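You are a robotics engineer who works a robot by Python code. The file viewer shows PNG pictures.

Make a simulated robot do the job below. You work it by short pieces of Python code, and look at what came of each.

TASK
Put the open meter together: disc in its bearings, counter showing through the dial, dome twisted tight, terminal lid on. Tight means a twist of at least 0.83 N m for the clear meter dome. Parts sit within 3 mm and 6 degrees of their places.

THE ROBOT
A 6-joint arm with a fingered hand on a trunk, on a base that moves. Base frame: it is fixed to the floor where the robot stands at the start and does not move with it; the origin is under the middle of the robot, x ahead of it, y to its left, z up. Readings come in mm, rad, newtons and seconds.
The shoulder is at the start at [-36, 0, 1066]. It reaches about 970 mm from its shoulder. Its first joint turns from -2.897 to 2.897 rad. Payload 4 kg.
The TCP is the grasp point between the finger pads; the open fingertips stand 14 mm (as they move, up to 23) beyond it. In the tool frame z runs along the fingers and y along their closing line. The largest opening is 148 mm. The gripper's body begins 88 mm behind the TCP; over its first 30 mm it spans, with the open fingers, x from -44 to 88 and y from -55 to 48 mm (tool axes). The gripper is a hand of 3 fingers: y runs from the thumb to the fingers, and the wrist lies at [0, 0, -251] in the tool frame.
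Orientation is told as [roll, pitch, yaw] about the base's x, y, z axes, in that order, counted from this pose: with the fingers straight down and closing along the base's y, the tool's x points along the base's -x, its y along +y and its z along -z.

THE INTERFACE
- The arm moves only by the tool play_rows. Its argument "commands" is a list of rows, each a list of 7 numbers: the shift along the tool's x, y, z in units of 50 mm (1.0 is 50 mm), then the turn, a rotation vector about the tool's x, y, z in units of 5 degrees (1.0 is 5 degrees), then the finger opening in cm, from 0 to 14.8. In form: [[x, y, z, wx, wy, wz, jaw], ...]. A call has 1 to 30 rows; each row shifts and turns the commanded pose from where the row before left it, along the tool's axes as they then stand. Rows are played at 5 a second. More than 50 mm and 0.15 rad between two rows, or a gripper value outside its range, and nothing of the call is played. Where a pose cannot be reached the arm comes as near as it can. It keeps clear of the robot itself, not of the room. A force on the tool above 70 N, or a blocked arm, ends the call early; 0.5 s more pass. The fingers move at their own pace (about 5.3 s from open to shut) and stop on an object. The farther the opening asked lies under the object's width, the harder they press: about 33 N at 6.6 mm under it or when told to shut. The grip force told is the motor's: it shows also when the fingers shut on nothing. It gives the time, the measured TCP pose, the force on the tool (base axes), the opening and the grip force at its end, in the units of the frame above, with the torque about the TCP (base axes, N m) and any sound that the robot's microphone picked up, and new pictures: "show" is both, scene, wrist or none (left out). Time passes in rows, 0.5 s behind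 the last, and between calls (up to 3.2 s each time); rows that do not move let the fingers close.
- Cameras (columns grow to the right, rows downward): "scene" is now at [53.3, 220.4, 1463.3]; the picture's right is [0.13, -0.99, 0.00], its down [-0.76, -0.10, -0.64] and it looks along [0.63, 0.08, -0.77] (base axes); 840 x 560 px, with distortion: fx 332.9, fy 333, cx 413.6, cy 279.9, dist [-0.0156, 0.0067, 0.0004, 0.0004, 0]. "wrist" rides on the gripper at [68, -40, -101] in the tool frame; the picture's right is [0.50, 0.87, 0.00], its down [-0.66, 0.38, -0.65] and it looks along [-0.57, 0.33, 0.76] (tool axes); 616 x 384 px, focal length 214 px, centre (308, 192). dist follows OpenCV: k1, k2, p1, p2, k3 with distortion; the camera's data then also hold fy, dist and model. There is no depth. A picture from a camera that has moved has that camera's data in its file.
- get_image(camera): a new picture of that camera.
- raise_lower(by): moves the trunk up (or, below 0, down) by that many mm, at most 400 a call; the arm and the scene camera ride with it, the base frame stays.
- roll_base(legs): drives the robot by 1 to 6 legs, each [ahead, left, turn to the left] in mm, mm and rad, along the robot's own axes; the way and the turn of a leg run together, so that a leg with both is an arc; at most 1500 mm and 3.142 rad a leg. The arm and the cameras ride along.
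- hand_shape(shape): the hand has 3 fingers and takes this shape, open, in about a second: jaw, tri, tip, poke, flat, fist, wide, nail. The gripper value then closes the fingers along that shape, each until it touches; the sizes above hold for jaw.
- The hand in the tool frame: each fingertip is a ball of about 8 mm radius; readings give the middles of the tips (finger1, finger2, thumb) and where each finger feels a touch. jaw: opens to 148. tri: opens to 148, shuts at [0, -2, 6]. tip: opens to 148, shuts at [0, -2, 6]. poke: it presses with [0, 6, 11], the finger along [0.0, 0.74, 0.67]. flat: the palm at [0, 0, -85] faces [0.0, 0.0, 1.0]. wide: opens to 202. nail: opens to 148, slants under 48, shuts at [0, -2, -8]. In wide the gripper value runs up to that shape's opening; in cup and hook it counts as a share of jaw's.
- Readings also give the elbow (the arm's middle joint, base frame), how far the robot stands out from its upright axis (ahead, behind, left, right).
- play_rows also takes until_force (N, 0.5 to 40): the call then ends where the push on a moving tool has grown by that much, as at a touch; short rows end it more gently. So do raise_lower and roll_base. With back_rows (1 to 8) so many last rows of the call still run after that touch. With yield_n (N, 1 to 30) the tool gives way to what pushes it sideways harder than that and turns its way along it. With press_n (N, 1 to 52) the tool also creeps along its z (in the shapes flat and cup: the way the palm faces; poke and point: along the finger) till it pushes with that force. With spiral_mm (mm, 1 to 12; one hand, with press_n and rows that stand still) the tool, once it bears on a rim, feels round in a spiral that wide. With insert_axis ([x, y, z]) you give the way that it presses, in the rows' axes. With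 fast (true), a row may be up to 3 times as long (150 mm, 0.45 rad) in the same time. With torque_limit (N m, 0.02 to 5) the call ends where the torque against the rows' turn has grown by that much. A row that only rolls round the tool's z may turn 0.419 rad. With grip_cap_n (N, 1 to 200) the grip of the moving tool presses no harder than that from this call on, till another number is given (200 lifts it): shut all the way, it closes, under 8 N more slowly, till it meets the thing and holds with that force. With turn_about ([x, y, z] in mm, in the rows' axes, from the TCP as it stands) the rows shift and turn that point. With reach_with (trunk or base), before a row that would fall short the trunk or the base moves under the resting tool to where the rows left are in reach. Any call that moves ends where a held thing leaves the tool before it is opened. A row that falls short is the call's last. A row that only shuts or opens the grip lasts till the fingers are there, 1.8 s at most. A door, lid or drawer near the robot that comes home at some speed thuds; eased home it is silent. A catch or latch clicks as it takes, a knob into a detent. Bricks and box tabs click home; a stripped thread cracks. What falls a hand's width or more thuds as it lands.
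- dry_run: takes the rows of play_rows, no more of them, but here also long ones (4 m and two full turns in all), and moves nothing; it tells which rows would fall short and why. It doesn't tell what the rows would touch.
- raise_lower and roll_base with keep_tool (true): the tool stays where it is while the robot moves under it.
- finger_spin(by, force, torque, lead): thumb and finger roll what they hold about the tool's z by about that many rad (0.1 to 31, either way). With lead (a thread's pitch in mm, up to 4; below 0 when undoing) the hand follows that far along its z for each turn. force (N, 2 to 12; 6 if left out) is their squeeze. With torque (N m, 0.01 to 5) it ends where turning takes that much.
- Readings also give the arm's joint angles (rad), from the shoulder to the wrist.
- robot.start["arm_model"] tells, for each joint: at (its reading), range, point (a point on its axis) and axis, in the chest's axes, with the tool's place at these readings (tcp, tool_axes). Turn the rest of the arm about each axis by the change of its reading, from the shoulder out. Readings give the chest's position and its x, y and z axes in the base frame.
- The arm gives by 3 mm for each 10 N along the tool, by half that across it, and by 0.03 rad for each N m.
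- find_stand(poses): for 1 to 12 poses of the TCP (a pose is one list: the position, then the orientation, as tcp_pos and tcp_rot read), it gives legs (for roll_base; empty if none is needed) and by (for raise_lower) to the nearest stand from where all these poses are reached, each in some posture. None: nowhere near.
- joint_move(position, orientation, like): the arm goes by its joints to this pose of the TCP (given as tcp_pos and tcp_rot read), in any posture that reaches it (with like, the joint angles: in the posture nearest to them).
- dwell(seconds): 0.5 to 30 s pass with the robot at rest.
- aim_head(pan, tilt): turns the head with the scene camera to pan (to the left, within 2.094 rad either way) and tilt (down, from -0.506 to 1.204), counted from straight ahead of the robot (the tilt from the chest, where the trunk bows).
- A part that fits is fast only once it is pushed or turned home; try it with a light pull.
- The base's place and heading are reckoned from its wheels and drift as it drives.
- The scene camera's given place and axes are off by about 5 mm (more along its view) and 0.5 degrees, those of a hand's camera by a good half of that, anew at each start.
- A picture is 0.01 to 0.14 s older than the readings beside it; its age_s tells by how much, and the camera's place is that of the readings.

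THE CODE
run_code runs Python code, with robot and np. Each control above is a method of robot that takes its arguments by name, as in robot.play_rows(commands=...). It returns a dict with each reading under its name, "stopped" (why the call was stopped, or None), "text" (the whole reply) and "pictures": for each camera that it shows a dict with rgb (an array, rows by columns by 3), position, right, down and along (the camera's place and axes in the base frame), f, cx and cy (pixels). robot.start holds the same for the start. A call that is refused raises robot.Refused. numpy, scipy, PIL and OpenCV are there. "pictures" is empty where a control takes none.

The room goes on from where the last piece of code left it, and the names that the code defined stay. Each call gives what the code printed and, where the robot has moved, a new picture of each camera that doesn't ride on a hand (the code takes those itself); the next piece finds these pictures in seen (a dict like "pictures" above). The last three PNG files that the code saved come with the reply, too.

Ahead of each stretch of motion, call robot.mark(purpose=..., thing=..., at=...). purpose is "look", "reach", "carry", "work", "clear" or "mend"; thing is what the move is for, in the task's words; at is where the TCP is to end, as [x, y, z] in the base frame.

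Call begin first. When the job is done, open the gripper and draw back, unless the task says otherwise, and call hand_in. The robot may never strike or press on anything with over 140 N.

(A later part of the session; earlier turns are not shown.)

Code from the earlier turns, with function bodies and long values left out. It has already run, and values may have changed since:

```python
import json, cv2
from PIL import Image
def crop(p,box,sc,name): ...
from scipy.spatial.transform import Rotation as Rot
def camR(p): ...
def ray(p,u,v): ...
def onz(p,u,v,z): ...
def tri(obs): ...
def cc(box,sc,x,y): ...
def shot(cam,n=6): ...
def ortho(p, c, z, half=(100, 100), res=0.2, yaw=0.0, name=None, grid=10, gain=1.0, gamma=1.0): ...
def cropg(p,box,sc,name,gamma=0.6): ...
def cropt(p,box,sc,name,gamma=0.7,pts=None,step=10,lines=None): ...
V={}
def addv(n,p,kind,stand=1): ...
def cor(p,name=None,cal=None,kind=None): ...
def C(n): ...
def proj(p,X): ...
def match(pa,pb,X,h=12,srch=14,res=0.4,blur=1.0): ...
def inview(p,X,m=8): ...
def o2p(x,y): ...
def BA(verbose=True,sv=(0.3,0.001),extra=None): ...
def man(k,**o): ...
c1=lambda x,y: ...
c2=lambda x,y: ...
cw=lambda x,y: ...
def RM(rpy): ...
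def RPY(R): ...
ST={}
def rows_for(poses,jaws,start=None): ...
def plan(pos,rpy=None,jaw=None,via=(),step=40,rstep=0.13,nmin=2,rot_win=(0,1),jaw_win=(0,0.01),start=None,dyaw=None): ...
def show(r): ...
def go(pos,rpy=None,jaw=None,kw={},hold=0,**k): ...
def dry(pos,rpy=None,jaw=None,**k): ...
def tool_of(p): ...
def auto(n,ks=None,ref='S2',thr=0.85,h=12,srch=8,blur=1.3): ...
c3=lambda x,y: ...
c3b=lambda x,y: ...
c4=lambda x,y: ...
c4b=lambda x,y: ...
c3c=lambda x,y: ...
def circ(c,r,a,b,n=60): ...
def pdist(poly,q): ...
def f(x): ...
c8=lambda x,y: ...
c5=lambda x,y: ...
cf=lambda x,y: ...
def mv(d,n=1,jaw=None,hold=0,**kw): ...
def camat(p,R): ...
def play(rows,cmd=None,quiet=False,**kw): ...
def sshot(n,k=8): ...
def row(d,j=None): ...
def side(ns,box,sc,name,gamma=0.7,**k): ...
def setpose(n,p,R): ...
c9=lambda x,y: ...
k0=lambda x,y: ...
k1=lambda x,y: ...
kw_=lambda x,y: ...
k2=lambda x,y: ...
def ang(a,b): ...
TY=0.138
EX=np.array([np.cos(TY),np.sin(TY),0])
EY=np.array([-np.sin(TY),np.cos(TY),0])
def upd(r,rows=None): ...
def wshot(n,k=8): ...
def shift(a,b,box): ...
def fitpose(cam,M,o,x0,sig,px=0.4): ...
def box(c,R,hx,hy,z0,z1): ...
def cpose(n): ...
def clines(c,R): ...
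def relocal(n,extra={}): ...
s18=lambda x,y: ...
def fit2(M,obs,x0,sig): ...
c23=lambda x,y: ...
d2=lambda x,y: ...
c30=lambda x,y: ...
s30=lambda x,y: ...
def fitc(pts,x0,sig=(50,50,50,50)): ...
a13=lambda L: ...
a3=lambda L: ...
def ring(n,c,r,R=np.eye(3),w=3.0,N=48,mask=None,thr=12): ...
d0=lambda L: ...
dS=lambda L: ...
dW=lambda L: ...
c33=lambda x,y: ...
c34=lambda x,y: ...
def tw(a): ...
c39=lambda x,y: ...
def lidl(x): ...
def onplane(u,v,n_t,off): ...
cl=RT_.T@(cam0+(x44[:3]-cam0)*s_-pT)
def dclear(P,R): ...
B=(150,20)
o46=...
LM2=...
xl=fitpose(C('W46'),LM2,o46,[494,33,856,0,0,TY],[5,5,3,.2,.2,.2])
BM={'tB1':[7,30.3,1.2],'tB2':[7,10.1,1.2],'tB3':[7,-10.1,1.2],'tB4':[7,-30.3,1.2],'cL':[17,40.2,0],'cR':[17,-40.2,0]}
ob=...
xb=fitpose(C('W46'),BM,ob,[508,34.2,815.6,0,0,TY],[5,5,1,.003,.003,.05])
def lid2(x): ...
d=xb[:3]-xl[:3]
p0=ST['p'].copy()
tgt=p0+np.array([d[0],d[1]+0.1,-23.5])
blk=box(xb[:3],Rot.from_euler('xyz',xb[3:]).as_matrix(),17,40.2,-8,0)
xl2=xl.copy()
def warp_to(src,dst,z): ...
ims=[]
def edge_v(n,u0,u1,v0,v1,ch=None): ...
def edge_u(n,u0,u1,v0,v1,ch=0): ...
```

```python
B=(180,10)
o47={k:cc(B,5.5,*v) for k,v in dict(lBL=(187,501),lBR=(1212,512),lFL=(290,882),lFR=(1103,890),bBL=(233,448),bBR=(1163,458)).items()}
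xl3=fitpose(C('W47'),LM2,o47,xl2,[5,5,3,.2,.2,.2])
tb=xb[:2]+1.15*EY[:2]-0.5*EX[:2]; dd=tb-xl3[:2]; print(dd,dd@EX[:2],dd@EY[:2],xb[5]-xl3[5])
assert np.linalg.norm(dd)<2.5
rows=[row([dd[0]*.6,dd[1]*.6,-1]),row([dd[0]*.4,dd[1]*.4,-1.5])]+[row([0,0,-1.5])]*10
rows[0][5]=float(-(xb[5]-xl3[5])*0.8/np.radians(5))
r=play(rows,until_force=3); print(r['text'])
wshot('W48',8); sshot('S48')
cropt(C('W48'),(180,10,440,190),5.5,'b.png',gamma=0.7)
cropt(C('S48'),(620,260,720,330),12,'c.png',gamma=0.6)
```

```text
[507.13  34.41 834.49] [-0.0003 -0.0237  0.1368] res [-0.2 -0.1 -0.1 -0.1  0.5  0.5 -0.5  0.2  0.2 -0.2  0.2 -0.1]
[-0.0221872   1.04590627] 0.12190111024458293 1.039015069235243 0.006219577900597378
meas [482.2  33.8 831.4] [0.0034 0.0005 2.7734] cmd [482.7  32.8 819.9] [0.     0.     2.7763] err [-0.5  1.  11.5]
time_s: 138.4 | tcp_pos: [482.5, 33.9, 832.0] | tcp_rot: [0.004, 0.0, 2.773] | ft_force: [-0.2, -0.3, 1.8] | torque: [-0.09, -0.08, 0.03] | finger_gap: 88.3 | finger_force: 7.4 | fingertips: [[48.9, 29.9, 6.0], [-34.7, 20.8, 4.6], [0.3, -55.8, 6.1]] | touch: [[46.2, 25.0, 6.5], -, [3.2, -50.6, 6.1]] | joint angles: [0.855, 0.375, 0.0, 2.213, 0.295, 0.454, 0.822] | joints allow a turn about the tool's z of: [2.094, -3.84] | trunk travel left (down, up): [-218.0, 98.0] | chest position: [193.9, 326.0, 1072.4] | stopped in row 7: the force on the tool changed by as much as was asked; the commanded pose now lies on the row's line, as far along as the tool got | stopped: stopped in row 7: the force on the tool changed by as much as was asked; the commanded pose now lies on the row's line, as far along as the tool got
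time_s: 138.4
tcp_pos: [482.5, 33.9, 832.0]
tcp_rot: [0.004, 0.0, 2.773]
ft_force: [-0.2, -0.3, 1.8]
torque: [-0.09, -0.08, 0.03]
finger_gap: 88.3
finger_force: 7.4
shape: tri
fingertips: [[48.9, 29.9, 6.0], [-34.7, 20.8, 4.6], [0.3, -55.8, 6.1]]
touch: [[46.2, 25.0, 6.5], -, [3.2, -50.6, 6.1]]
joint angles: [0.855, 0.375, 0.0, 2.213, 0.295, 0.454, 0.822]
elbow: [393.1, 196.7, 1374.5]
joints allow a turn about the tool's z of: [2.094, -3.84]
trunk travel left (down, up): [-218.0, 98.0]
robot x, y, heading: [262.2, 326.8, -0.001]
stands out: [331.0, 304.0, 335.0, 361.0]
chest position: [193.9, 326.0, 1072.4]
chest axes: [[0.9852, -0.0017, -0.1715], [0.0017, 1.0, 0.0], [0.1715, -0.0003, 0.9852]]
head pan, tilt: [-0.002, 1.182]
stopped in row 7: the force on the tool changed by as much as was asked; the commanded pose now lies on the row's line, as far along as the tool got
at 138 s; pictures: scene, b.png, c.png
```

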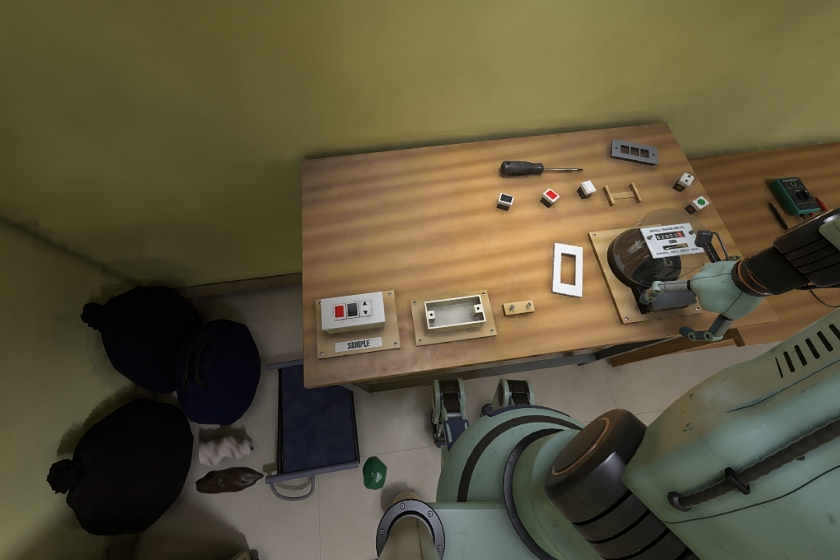

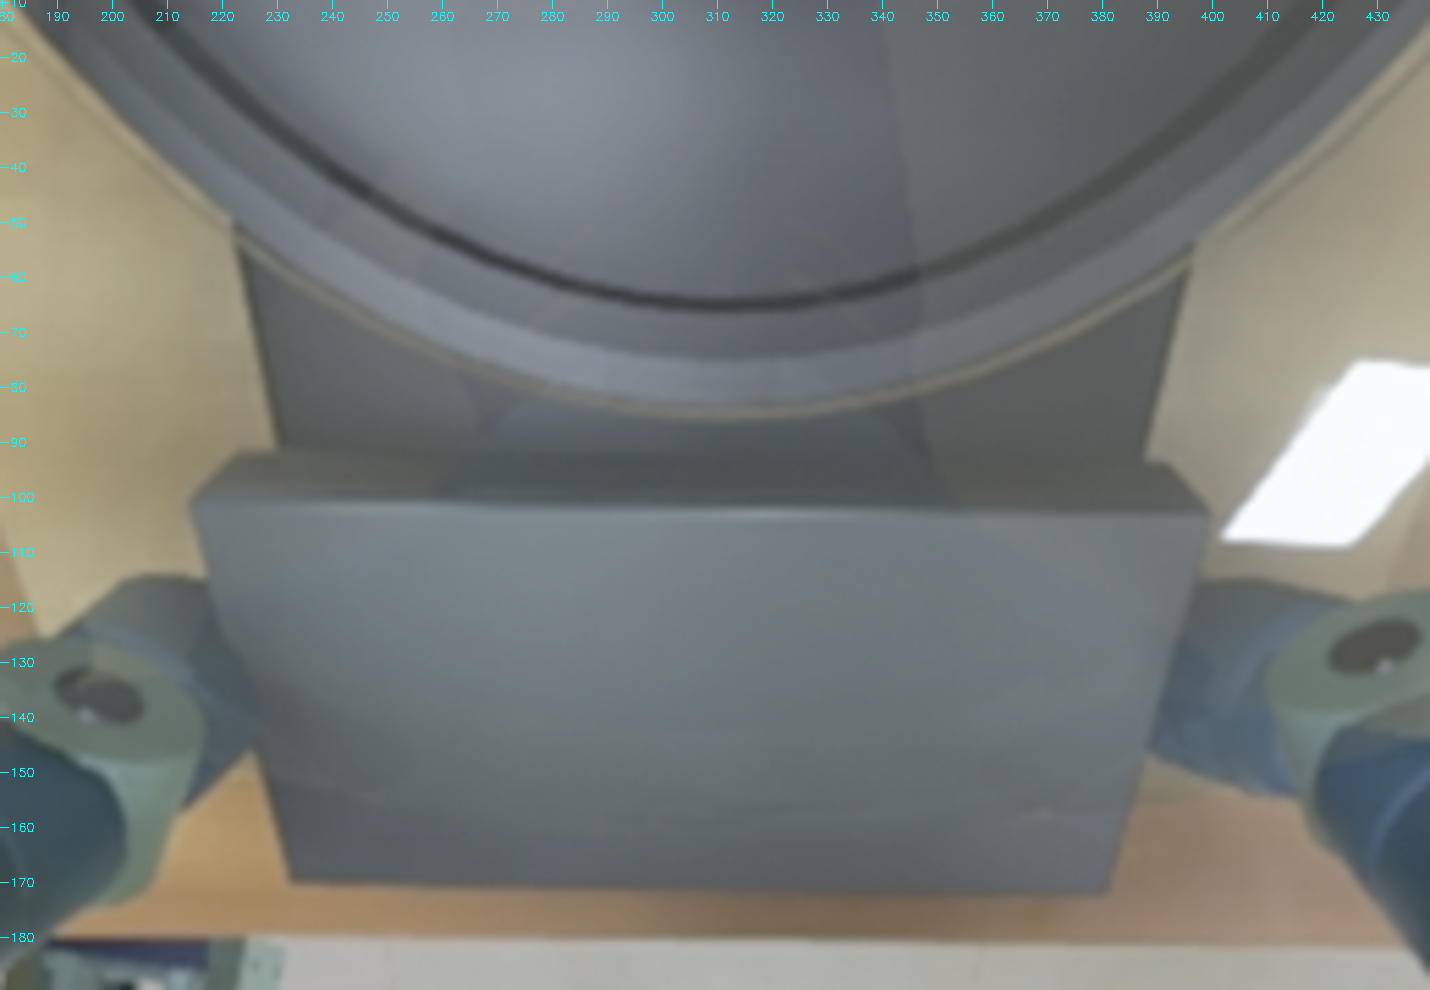

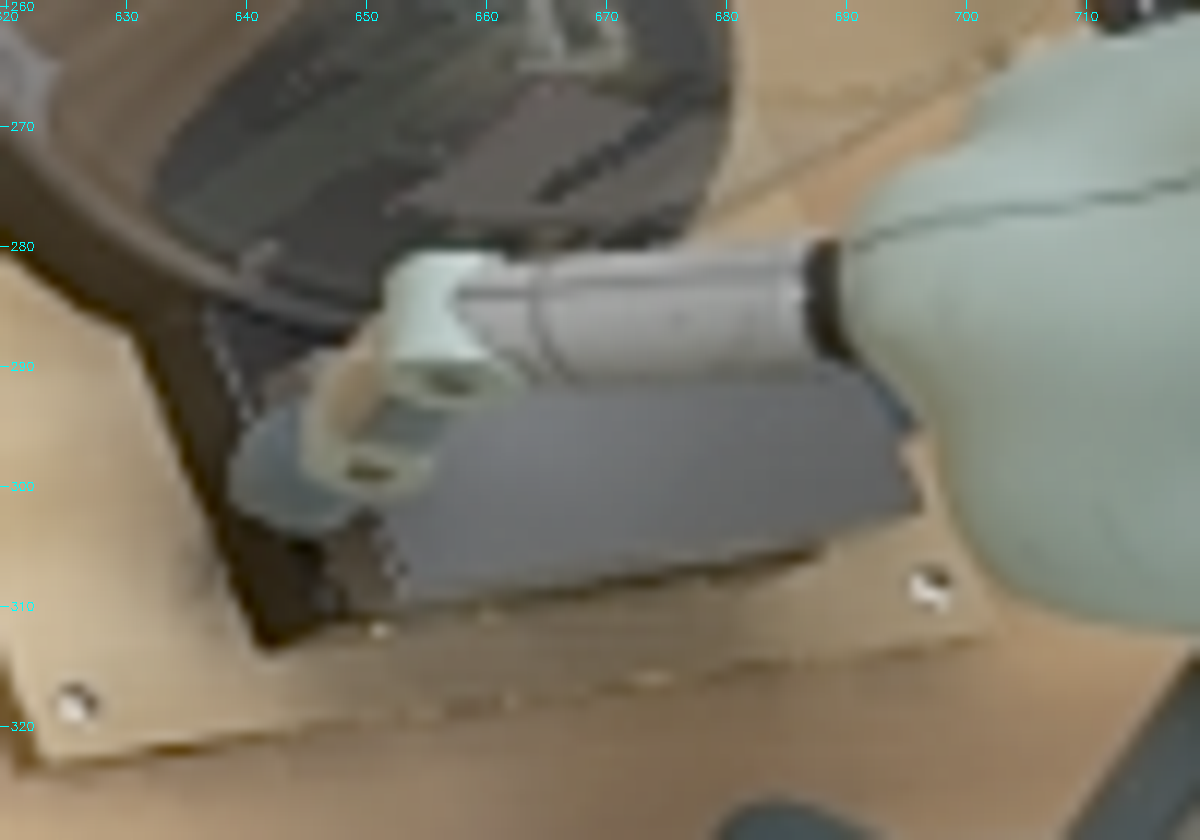

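```python
def lidcheck(n,o,vtab):
    o={k:cc((180,10),5.5,*v) for k,v in o.items()}
    x=fitpose(C(n),LM2,o,np.r_[ST['p']+ST['R']@cl,0,0,TY],[5,5,3,.2,.2,.2])
    ys=[];
    for v in (65,75,85):
        a=onz(C(n),*edge_u(n,212,240,v-1,v+2),807.5); b=onz(C(n),*edge_u(n,376,402,v-1,v+2),807.5); ys.append((((a[:2]-xb[:2])@EY[:2]),((b[:2]-xb[:2])@EY[:2])))
    print(np.round(ys,2)); ey=np.mean(ys)
    ex=[]
    for u0,u1 in((5,30),(30,55),(530,560)):
        q=edge_v(n,u0,u1,vtab-6,vtab+6); X=onz(C(n),*q,779.4); ex.append(((X[:2]-xb[:2])@EX[:2],(X[:2]-xb[:2])@EY[:2]))
    print(np.round(ex,2),'table yaw',TY-(ex[0][0]-ex[2][0])/(ex[0][1]-ex[2][1]))
    print('lid rel xb',(x[:2]-xb[:2])@EX[:2],(x[:2]-xb[:2])@EY[:2],'block ey',ey)
    return x
for n,v in (('W46',152),('W47',177)):
    ex=[]
    for u0,u1 in((5,30),(30,55),(520,545)):
        q=edge_v(n,u0,u1,v-6,v+6); X=onz(C(n),*q,779.4); ex.append(((X[:2]-xb[:2])@EX[:2],(X[:2]-xb[:2])@EY[:2]))
    print(n,np.round(ex,2).tolist(),TY-(ex[0][0]-ex[2][0])/(ex[0][1]-ex[2][1]))
x48=lidcheck('W48',dict(lBL=(188,501),lBR=(1212,513),lFL=(290,882),lFR=(1108,895),bBL=(236,451),bBR=(1165,463)),181)
```

```text
W46 [[-66.21, 276.4], [-66.08, 252.61], [-65.29, -220.81]] 0.1398400457426714
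W47 [[-66.79, 266.01], [-66.57, 243.08], [-65.37, -211.14]] 0.14097981184224767
[506.51  36.77 828.81] [-0.0173 -0.0088  0.1479] res [-0.2 -0.2  0.  -0.1  0.5  0.7 -0.9  0.4  0.3 -0.3  0.2 -0.4]
[[ 44.91 -42.17]
 [ 44.88 -42.27]
 [ 44.92 -42.14]]
[[ -66.9   259.81]
 [ -66.64  237.67]
 [ -66.64 -218.24]] table yaw 0.1385392394542983
lid rel xb -0.9159860601744558 2.5309611837467196 block ey 1.353523323952917
at 138 s; pictures: none, as the robot has not moved
```

```python
ey=np.r_[EY[:2],0]; ex=np.r_[EX[:2],0]
rows=[row(-0.55*ey),row(-0.4*ey),row([0,0,-0.6])]+[row([0,0,-1.2])]*9
rows[0][5]=float(0.005/np.radians(5))
r=play(rows,until_force=4)
wshot('W49',8); sshot('S49')
cropt(C('W49'),(180,10,440,190),5.5,'b.png',gamma=0.7)
cropt(C('S49'),(620,260,720,330),12,'c.png',gamma=0.6)
```

```text
meas [481.4  31.4 824.1] [0.0023 0.0024 2.7656] cmd [482.3  32.9 820. ] [0.     0.     2.7713] err [-0.9 -1.5  4.1]
time_s: 141.1 | tcp_pos: [481.5, 31.6, 823.8] | tcp_rot: [0.002, 0.002, 2.766] | ft_force: [-0.2, -0.2, 1.0] | torque: [0.03, -0.01, 0.05] | finger_gap: 87.8 | finger_force: 8.0 | fingertips: [[47.7, 29.8, 6.0], [-35.2, 19.6, 5.1], [0.3, -55.8, 6.1]] | touch: [[46.3, 24.9, 6.0], -, [2.6, -51.5, 5.8]] | joint angles: [0.857, 0.393, 0.0, 2.211, 0.309, 0.438, 0.815] | joints allow a turn about the tool's z of: [2.094, -3.84] | trunk travel left (down, up): [-218.0, 98.0] | chest position: [193.9, 326.0, 1072.4] | stopped in row 11: the force on the tool changed by as much as was asked; the commanded pose now lies on the row's line, as far along as the tool got | stopped: stopped in row 11: the force on the tool changed by as much as was asked; the commanded pose now lies on the row's line, as far along as the tool got
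at 141 s; pictures: scene, b.png, c.png
```

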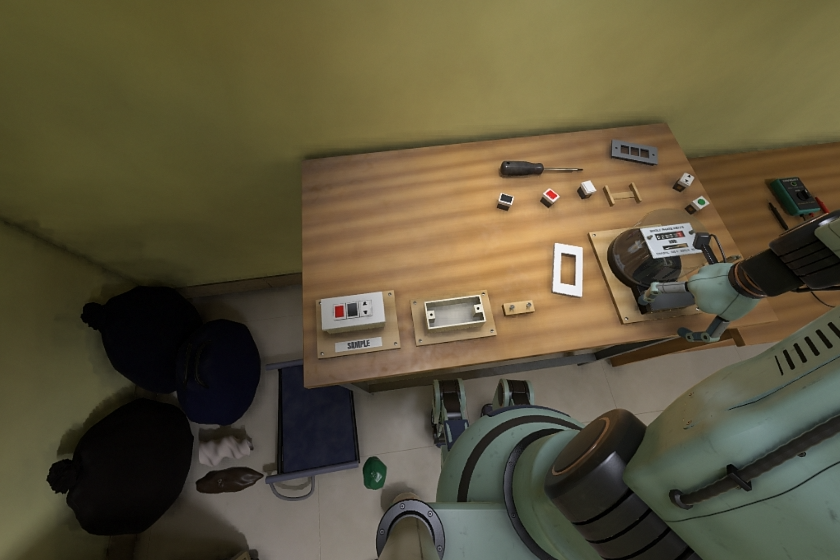

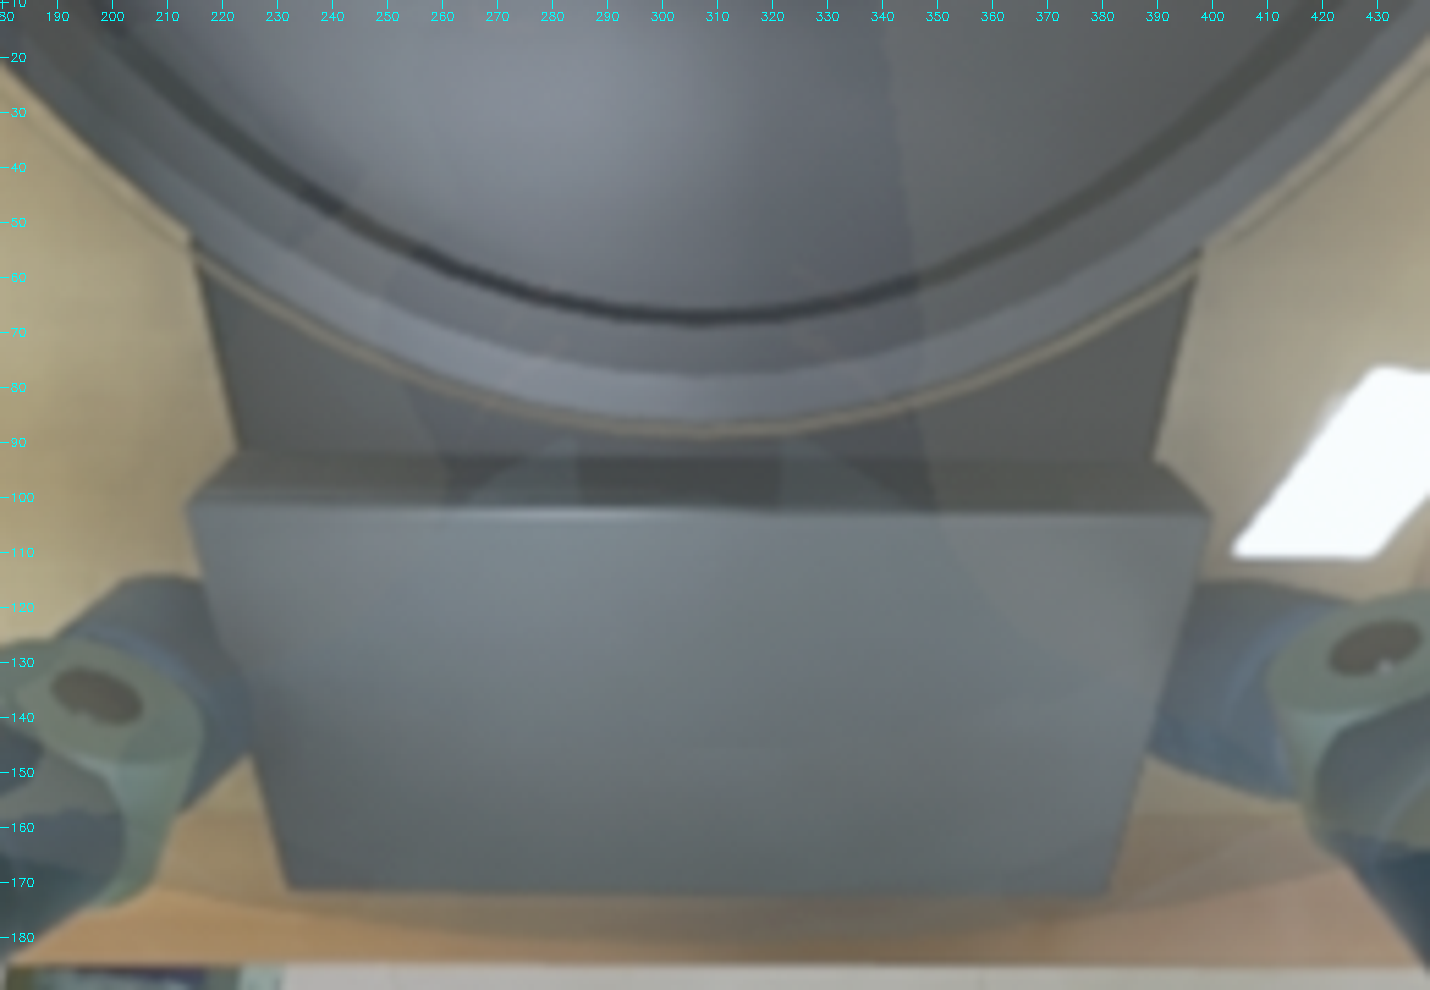

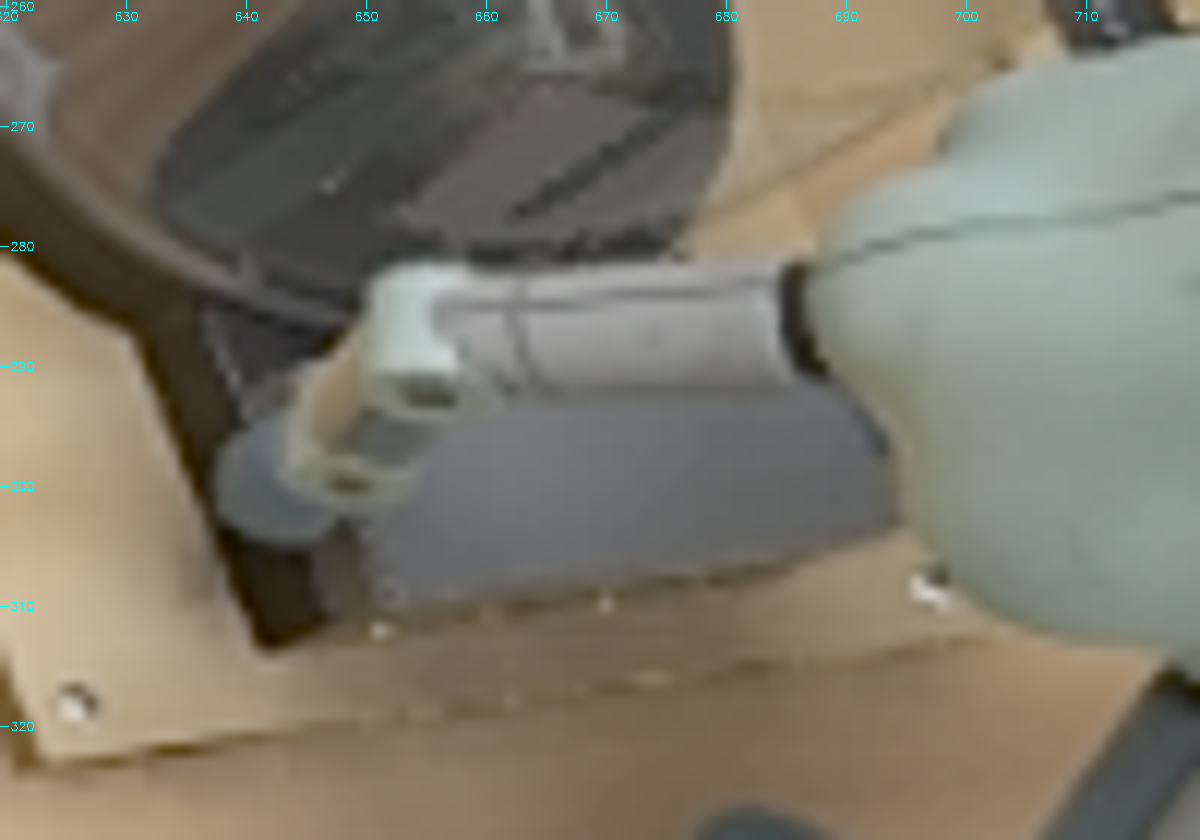

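```python
robot.mark(purpose='work',thing='terminal lid',at=[481.5,31.5,822])
r=play([row([0,0,-0.9])]*9,until_force=11,grip_cap_n=14); print(r['text'])
wshot('W50',8); sshot('S50')
cropt(C('W50'),(180,10,440,190),5.5,'b.png',gamma=0.7)
cropt(C('S50'),(620,260,720,330),12,'c.png',gamma=0.6)
```

```text
meas [483.1  32.5 819.3] [-0.0008  0.0086  2.7664] cmd [481.4  31.4 816. ] [0.     0.     2.7713] err [1.8 1.  3.3]
time_s: 143.4 | tcp_pos: [482.5, 31.4, 819.2] | tcp_rot: [0.0, 0.009, 2.765] | ft_force: [-1.8, 0.6, 7.8] | torque: [0.0, -0.21, -0.05] | finger_gap: 88.8 | finger_force: 3.4 | fingertips: [[47.7, 29.8, 6.0], [-37.2, 21.1, 5.9], [0.3, -55.8, 6.1]] | touch: [[45.7, 25.4, 5.2], -, [2.7, -50.7, 6.2]] | joint angles: [0.857, 0.405, 0.0, 2.213, 0.328, 0.422, 0.794] | joints allow a turn about the tool's z of: [2.094, -3.84] | trunk travel left (down, up): [-218.0, 98.0] | chest position: [193.5, 326.2, 1072.4] | stopped: None
time_s: 143.4
tcp_pos: [482.5, 31.4, 819.2]
tcp_rot: [0.0, 0.009, 2.765]
ft_force: [-1.8, 0.6, 7.8]
torque: [0.0, -0.21, -0.05]
finger_gap: 88.8
finger_force: 3.4
shape: tri
fingertips: [[47.7, 29.8, 6.0], [-37.2, 21.1, 5.9], [0.3, -55.8, 6.1]]
touch: [[45.7, 25.4, 5.2], -, [2.7, -50.7, 6.2]]
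joint angles: [0.857, 0.405, 0.0, 2.213, 0.328, 0.422, 0.794]
elbow: [398.4, 188.4, 1368.5]
joints allow a turn about the tool's z of: [2.094, -3.84]
trunk travel left (down, up): [-218.0, 98.0]
robot x, y, heading: [262.2, 326.8, -0.001]
stands out: [331.0, 305.0, 335.0, 363.0]
chest position: [193.5, 326.2, 1072.4]
chest axes: [[0.9852, -0.0018, -0.1712], [0.0018, 1.0, -0.0002], [0.1712, -0.0001, 0.9852]]
head pan, tilt: [-0.002, 1.182]
at 143 s; pictures: scene, b.png, c.png
```

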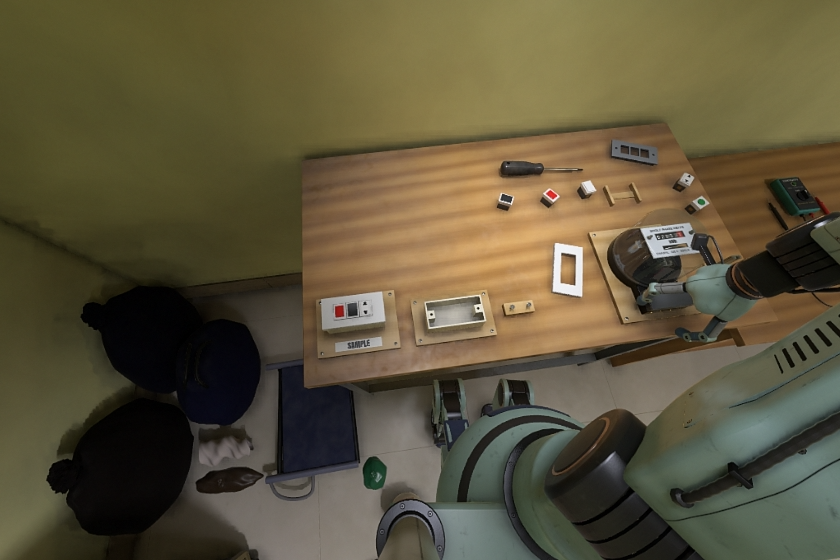

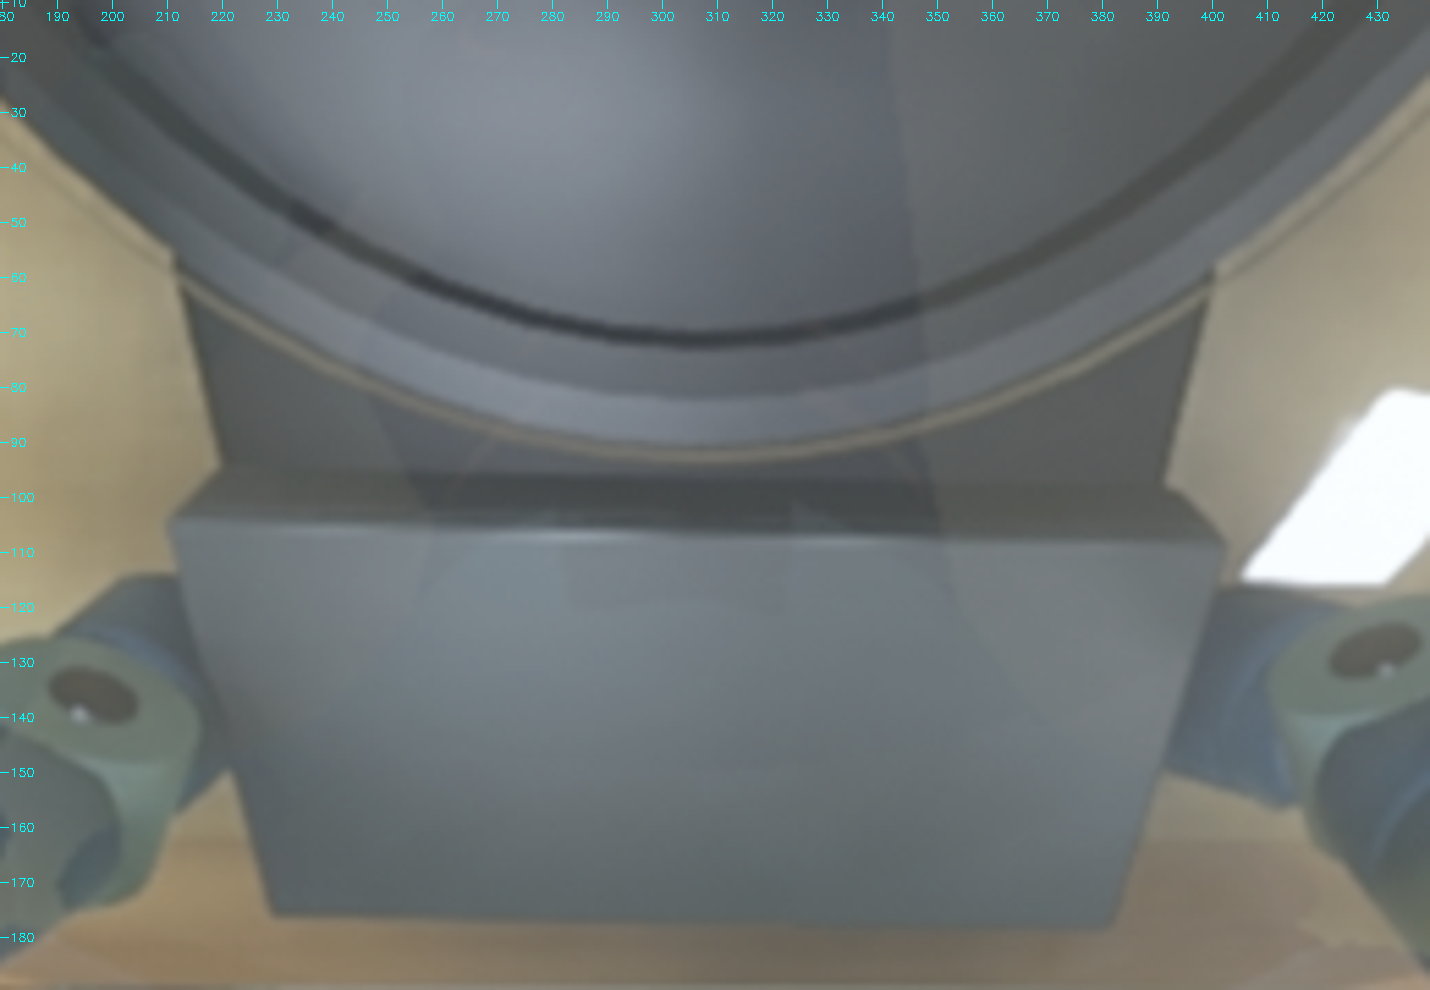

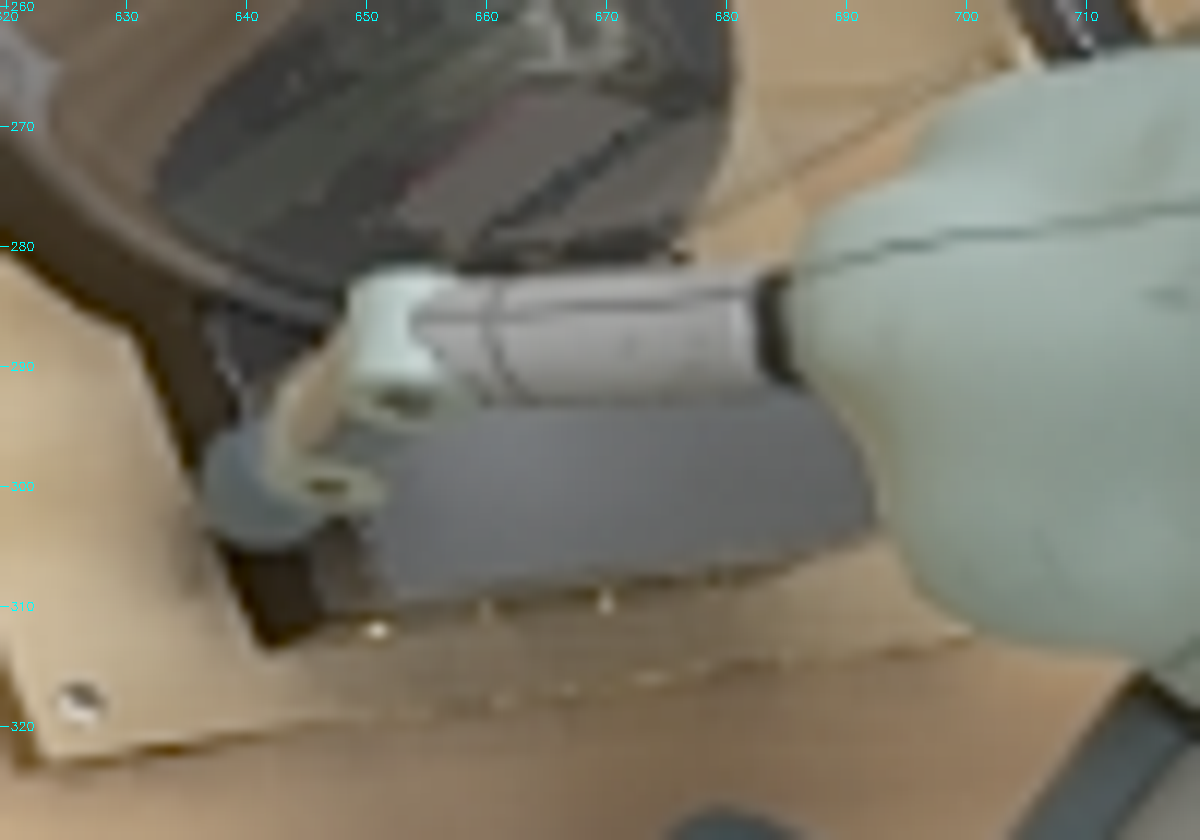

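```python
B=(180,10)
for n,o in (('W49',dict(lBL=(184,504),lBR=(1213,515),lFL=(286,888),lFR=(1108,897),bBL=(236,451),bBR=(1160,462))),('W50',dict(lBL=(166,519),lBR=(1228,543),lFL=(271,914),lFR=(1113,927),bBL=(221,465),bBR=(1176,487)))):
    fitpose(C(n),LM2,{k:cc(B,5.5,*v) for k,v in o.items()},[507,34,821,0,0,TY],[5,5,3,.2,.2,.2])
r=play([row([0,0,0],8.2)]*2,grip_cap_n=26)
if r['finger_force']>12 and r['touch'][0] is not None and r['touch'][2] is not None:
    r=play([row([0,0,-0.9])]*7,until_force=13); print(r['text'])
wshot('W51',8); sshot('S51')
cropt(C('W51'),(180,10,440,190),5.5,'b.png',gamma=0.7)
cropt(C('S51'),(620,260,720,330),12,'c.png',gamma=0.6)
```

```text
[505.72  34.18 822.02] [-0.0064 -0.0033  0.1376] res [ 0.1 -0.4 -0.2 -0.4  0.7  0.5 -1.   0.2 -0.3  0.2  0.8  0.1]
[507.15  35.27 821.97] [-0.0029 -0.0094  0.1264] res [ 0.1 -0.2  0.1 -0.3  0.6  0.3 -0.8  0.4 -0.3 -0.   0.2 -0.1]
meas [483.1  32.4 819. ] [0.0007 0.0073 2.7676] cmd [483.1  32.5 819.3] [0.     0.     2.7713] err [ 0.  -0.  -0.3]
time_s: 144.5 | tcp_pos: [483.0, 32.5, 819.6] | tcp_rot: [0.0, 0.007, 2.767] | ft_force: [-0.3, 0.1, 5.4] | mean force: [1.15, 1.35, 6.34] | torque: [0.02, -0.14, -0.01] | finger_gap: 86.0 | finger_force: 9.8 | fingertips: [[47.7, 29.8, 6.0], [-34.3, 19.2, 4.8], [0.3, -55.8, 6.1]] | touch: [[45.0, 25.4, 5.4], -, [3.2, -51.2, 6.5]] | joint angles: [0.853, 0.408, 0.0, 2.211, 0.326, 0.422, 0.796] | joints allow a turn about the tool's z of: [2.094, -3.84] | trunk travel left (down, up): [-218.0, 98.0] | chest position: [193.6, 326.1, 1072.4] | stopped: None
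at 145 s; pictures: scene, b.png, c.png
```

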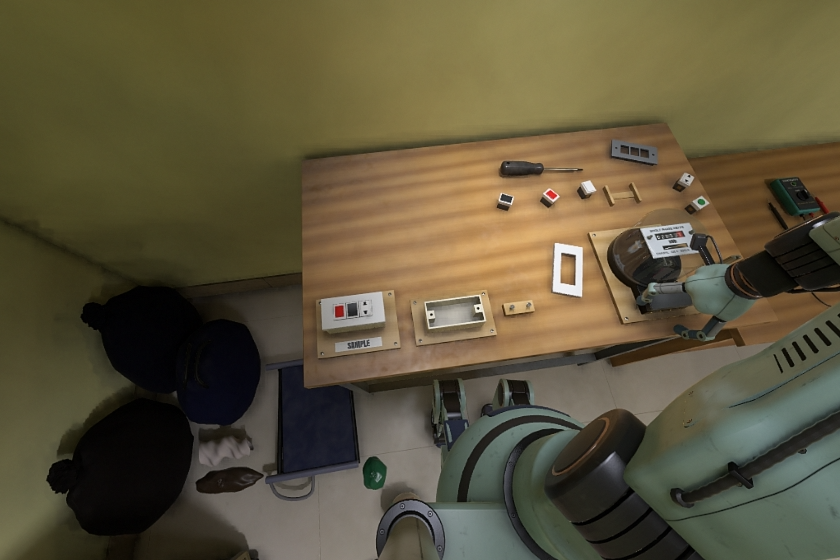

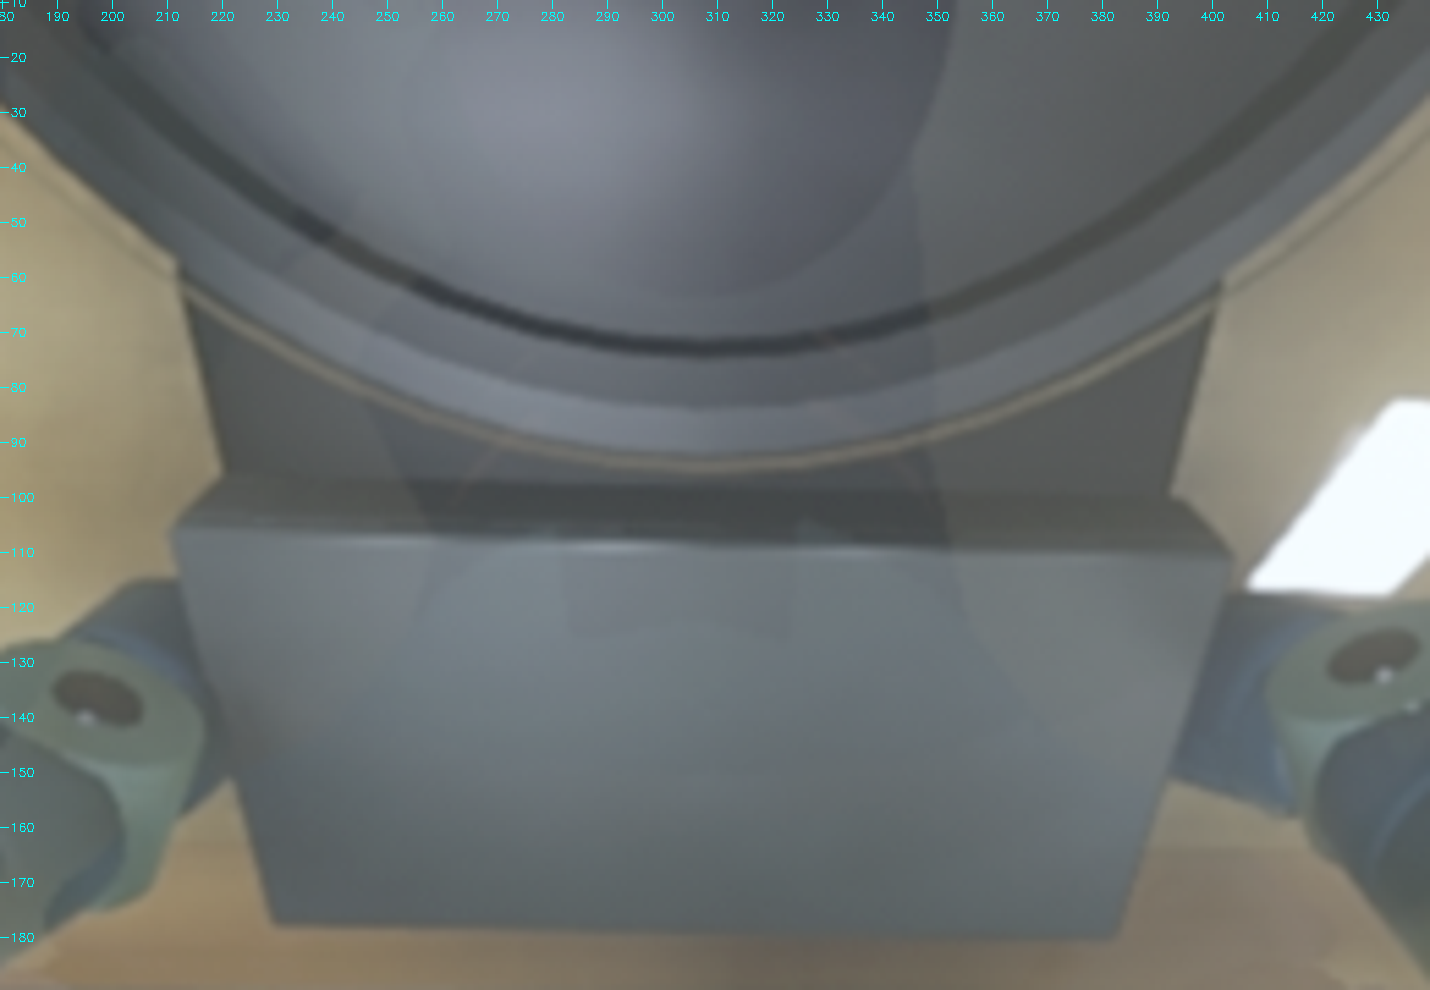

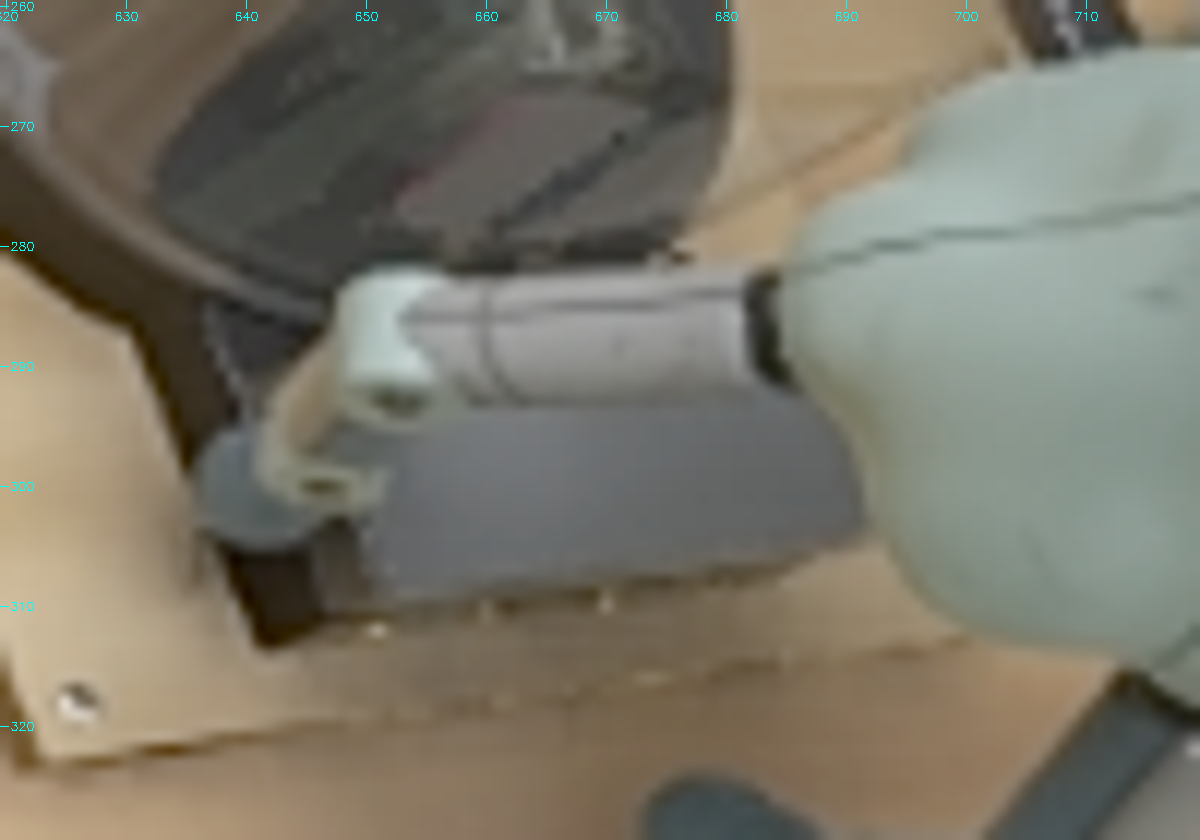

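```python
r=play([row([0,0,0],7.0)]*2+[row([0,0,-0.9],7.0)]*7,grip_cap_n=26,until_force=14); print(r['text'])
wshot('W52',8); sshot('S52')
cropt(C('W52'),(180,10,440,190),5.5,'b.png',gamma=0.7)
cropt(C('S52'),(620,260,720,330),12,'c.png',gamma=0.6)
```

```text
meas [484.7  33.2 818. ] [-0.0033  0.0128  2.7866] cmd [483.1  32.5 812.9] [0.     0.     2.7713] err [1.6 0.8 5.2]
time_s: 147.2 | tcp_pos: [484.1, 34.1, 818.7] | tcp_rot: [-0.004, 0.012, 2.786] | ft_force: [7.8, 3.6, 3.2] | torque: [-0.01, -0.14, 0.46] | finger_gap: 77.1 | finger_force: 25.5 | fingertips: [[44.1, 33.6, 4.4], [-13.2, 6.7, -0.9], [0.2, -53.4, 4.3]] | touch: [[41.5, 29.0, 5.1], -, [2.3, -48.6, 5.5]] | joint angles: [0.855, 0.407, 0.0, 2.215, 0.346, 0.419, 0.761] | joints allow a turn about the tool's z of: [2.094, -3.84] | trunk travel left (down, up): [-218.0, 98.0] | chest position: [193.8, 327.2, 1071.5] | stopped in row 9: the force on the tool changed by as much as was asked; the commanded pose now lies on the row's line, as far along as the tool got | stopped: stopped in row 9: the force on the tool changed by as much as was asked; the commanded pose now lies on the row's line, as far along as the tool got
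time_s: 147.2
tcp_pos: [484.1, 34.1, 818.7]
tcp_rot: [-0.004, 0.012, 2.786]
ft_force: [7.8, 3.6, 3.2]
torque: [-0.01, -0.14, 0.46]
finger_gap: 77.1
finger_force: 25.5
shape: tri
fingertips: [[44.1, 33.6, 4.4], [-13.2, 6.7, -0.9], [0.2, -53.4, 4.3]]
touch: [[41.5, 29.0, 5.1], -, [2.3, -48.6, 5.5]]
joint angles: [0.855, 0.407, 0.0, 2.215, 0.346, 0.419, 0.761]
elbow: [395.0, 189.7, 1370.1]
joints allow a turn about the tool's z of: [2.094, -3.84]
trunk travel left (down, up): [-218.0, 98.0]
robot x, y, heading: [262.3, 326.8, -0.001]
stands out: [332.0, 304.0, 335.0, 362.0]
chest position: [193.8, 327.2, 1071.5]
chest axes: [[0.9851, -0.0016, -0.1721], [0.0016, 1.0, -0.0005], [0.1721, 0.0002, 0.9851]]
head pan, tilt: [-0.002, 1.182]
stopped in row 9: the force on the tool changed by as much as was asked; the commanded pose now lies on the row's line, as far along as the tool got
at 147 s; pictures: scene, b.png, c.png
```

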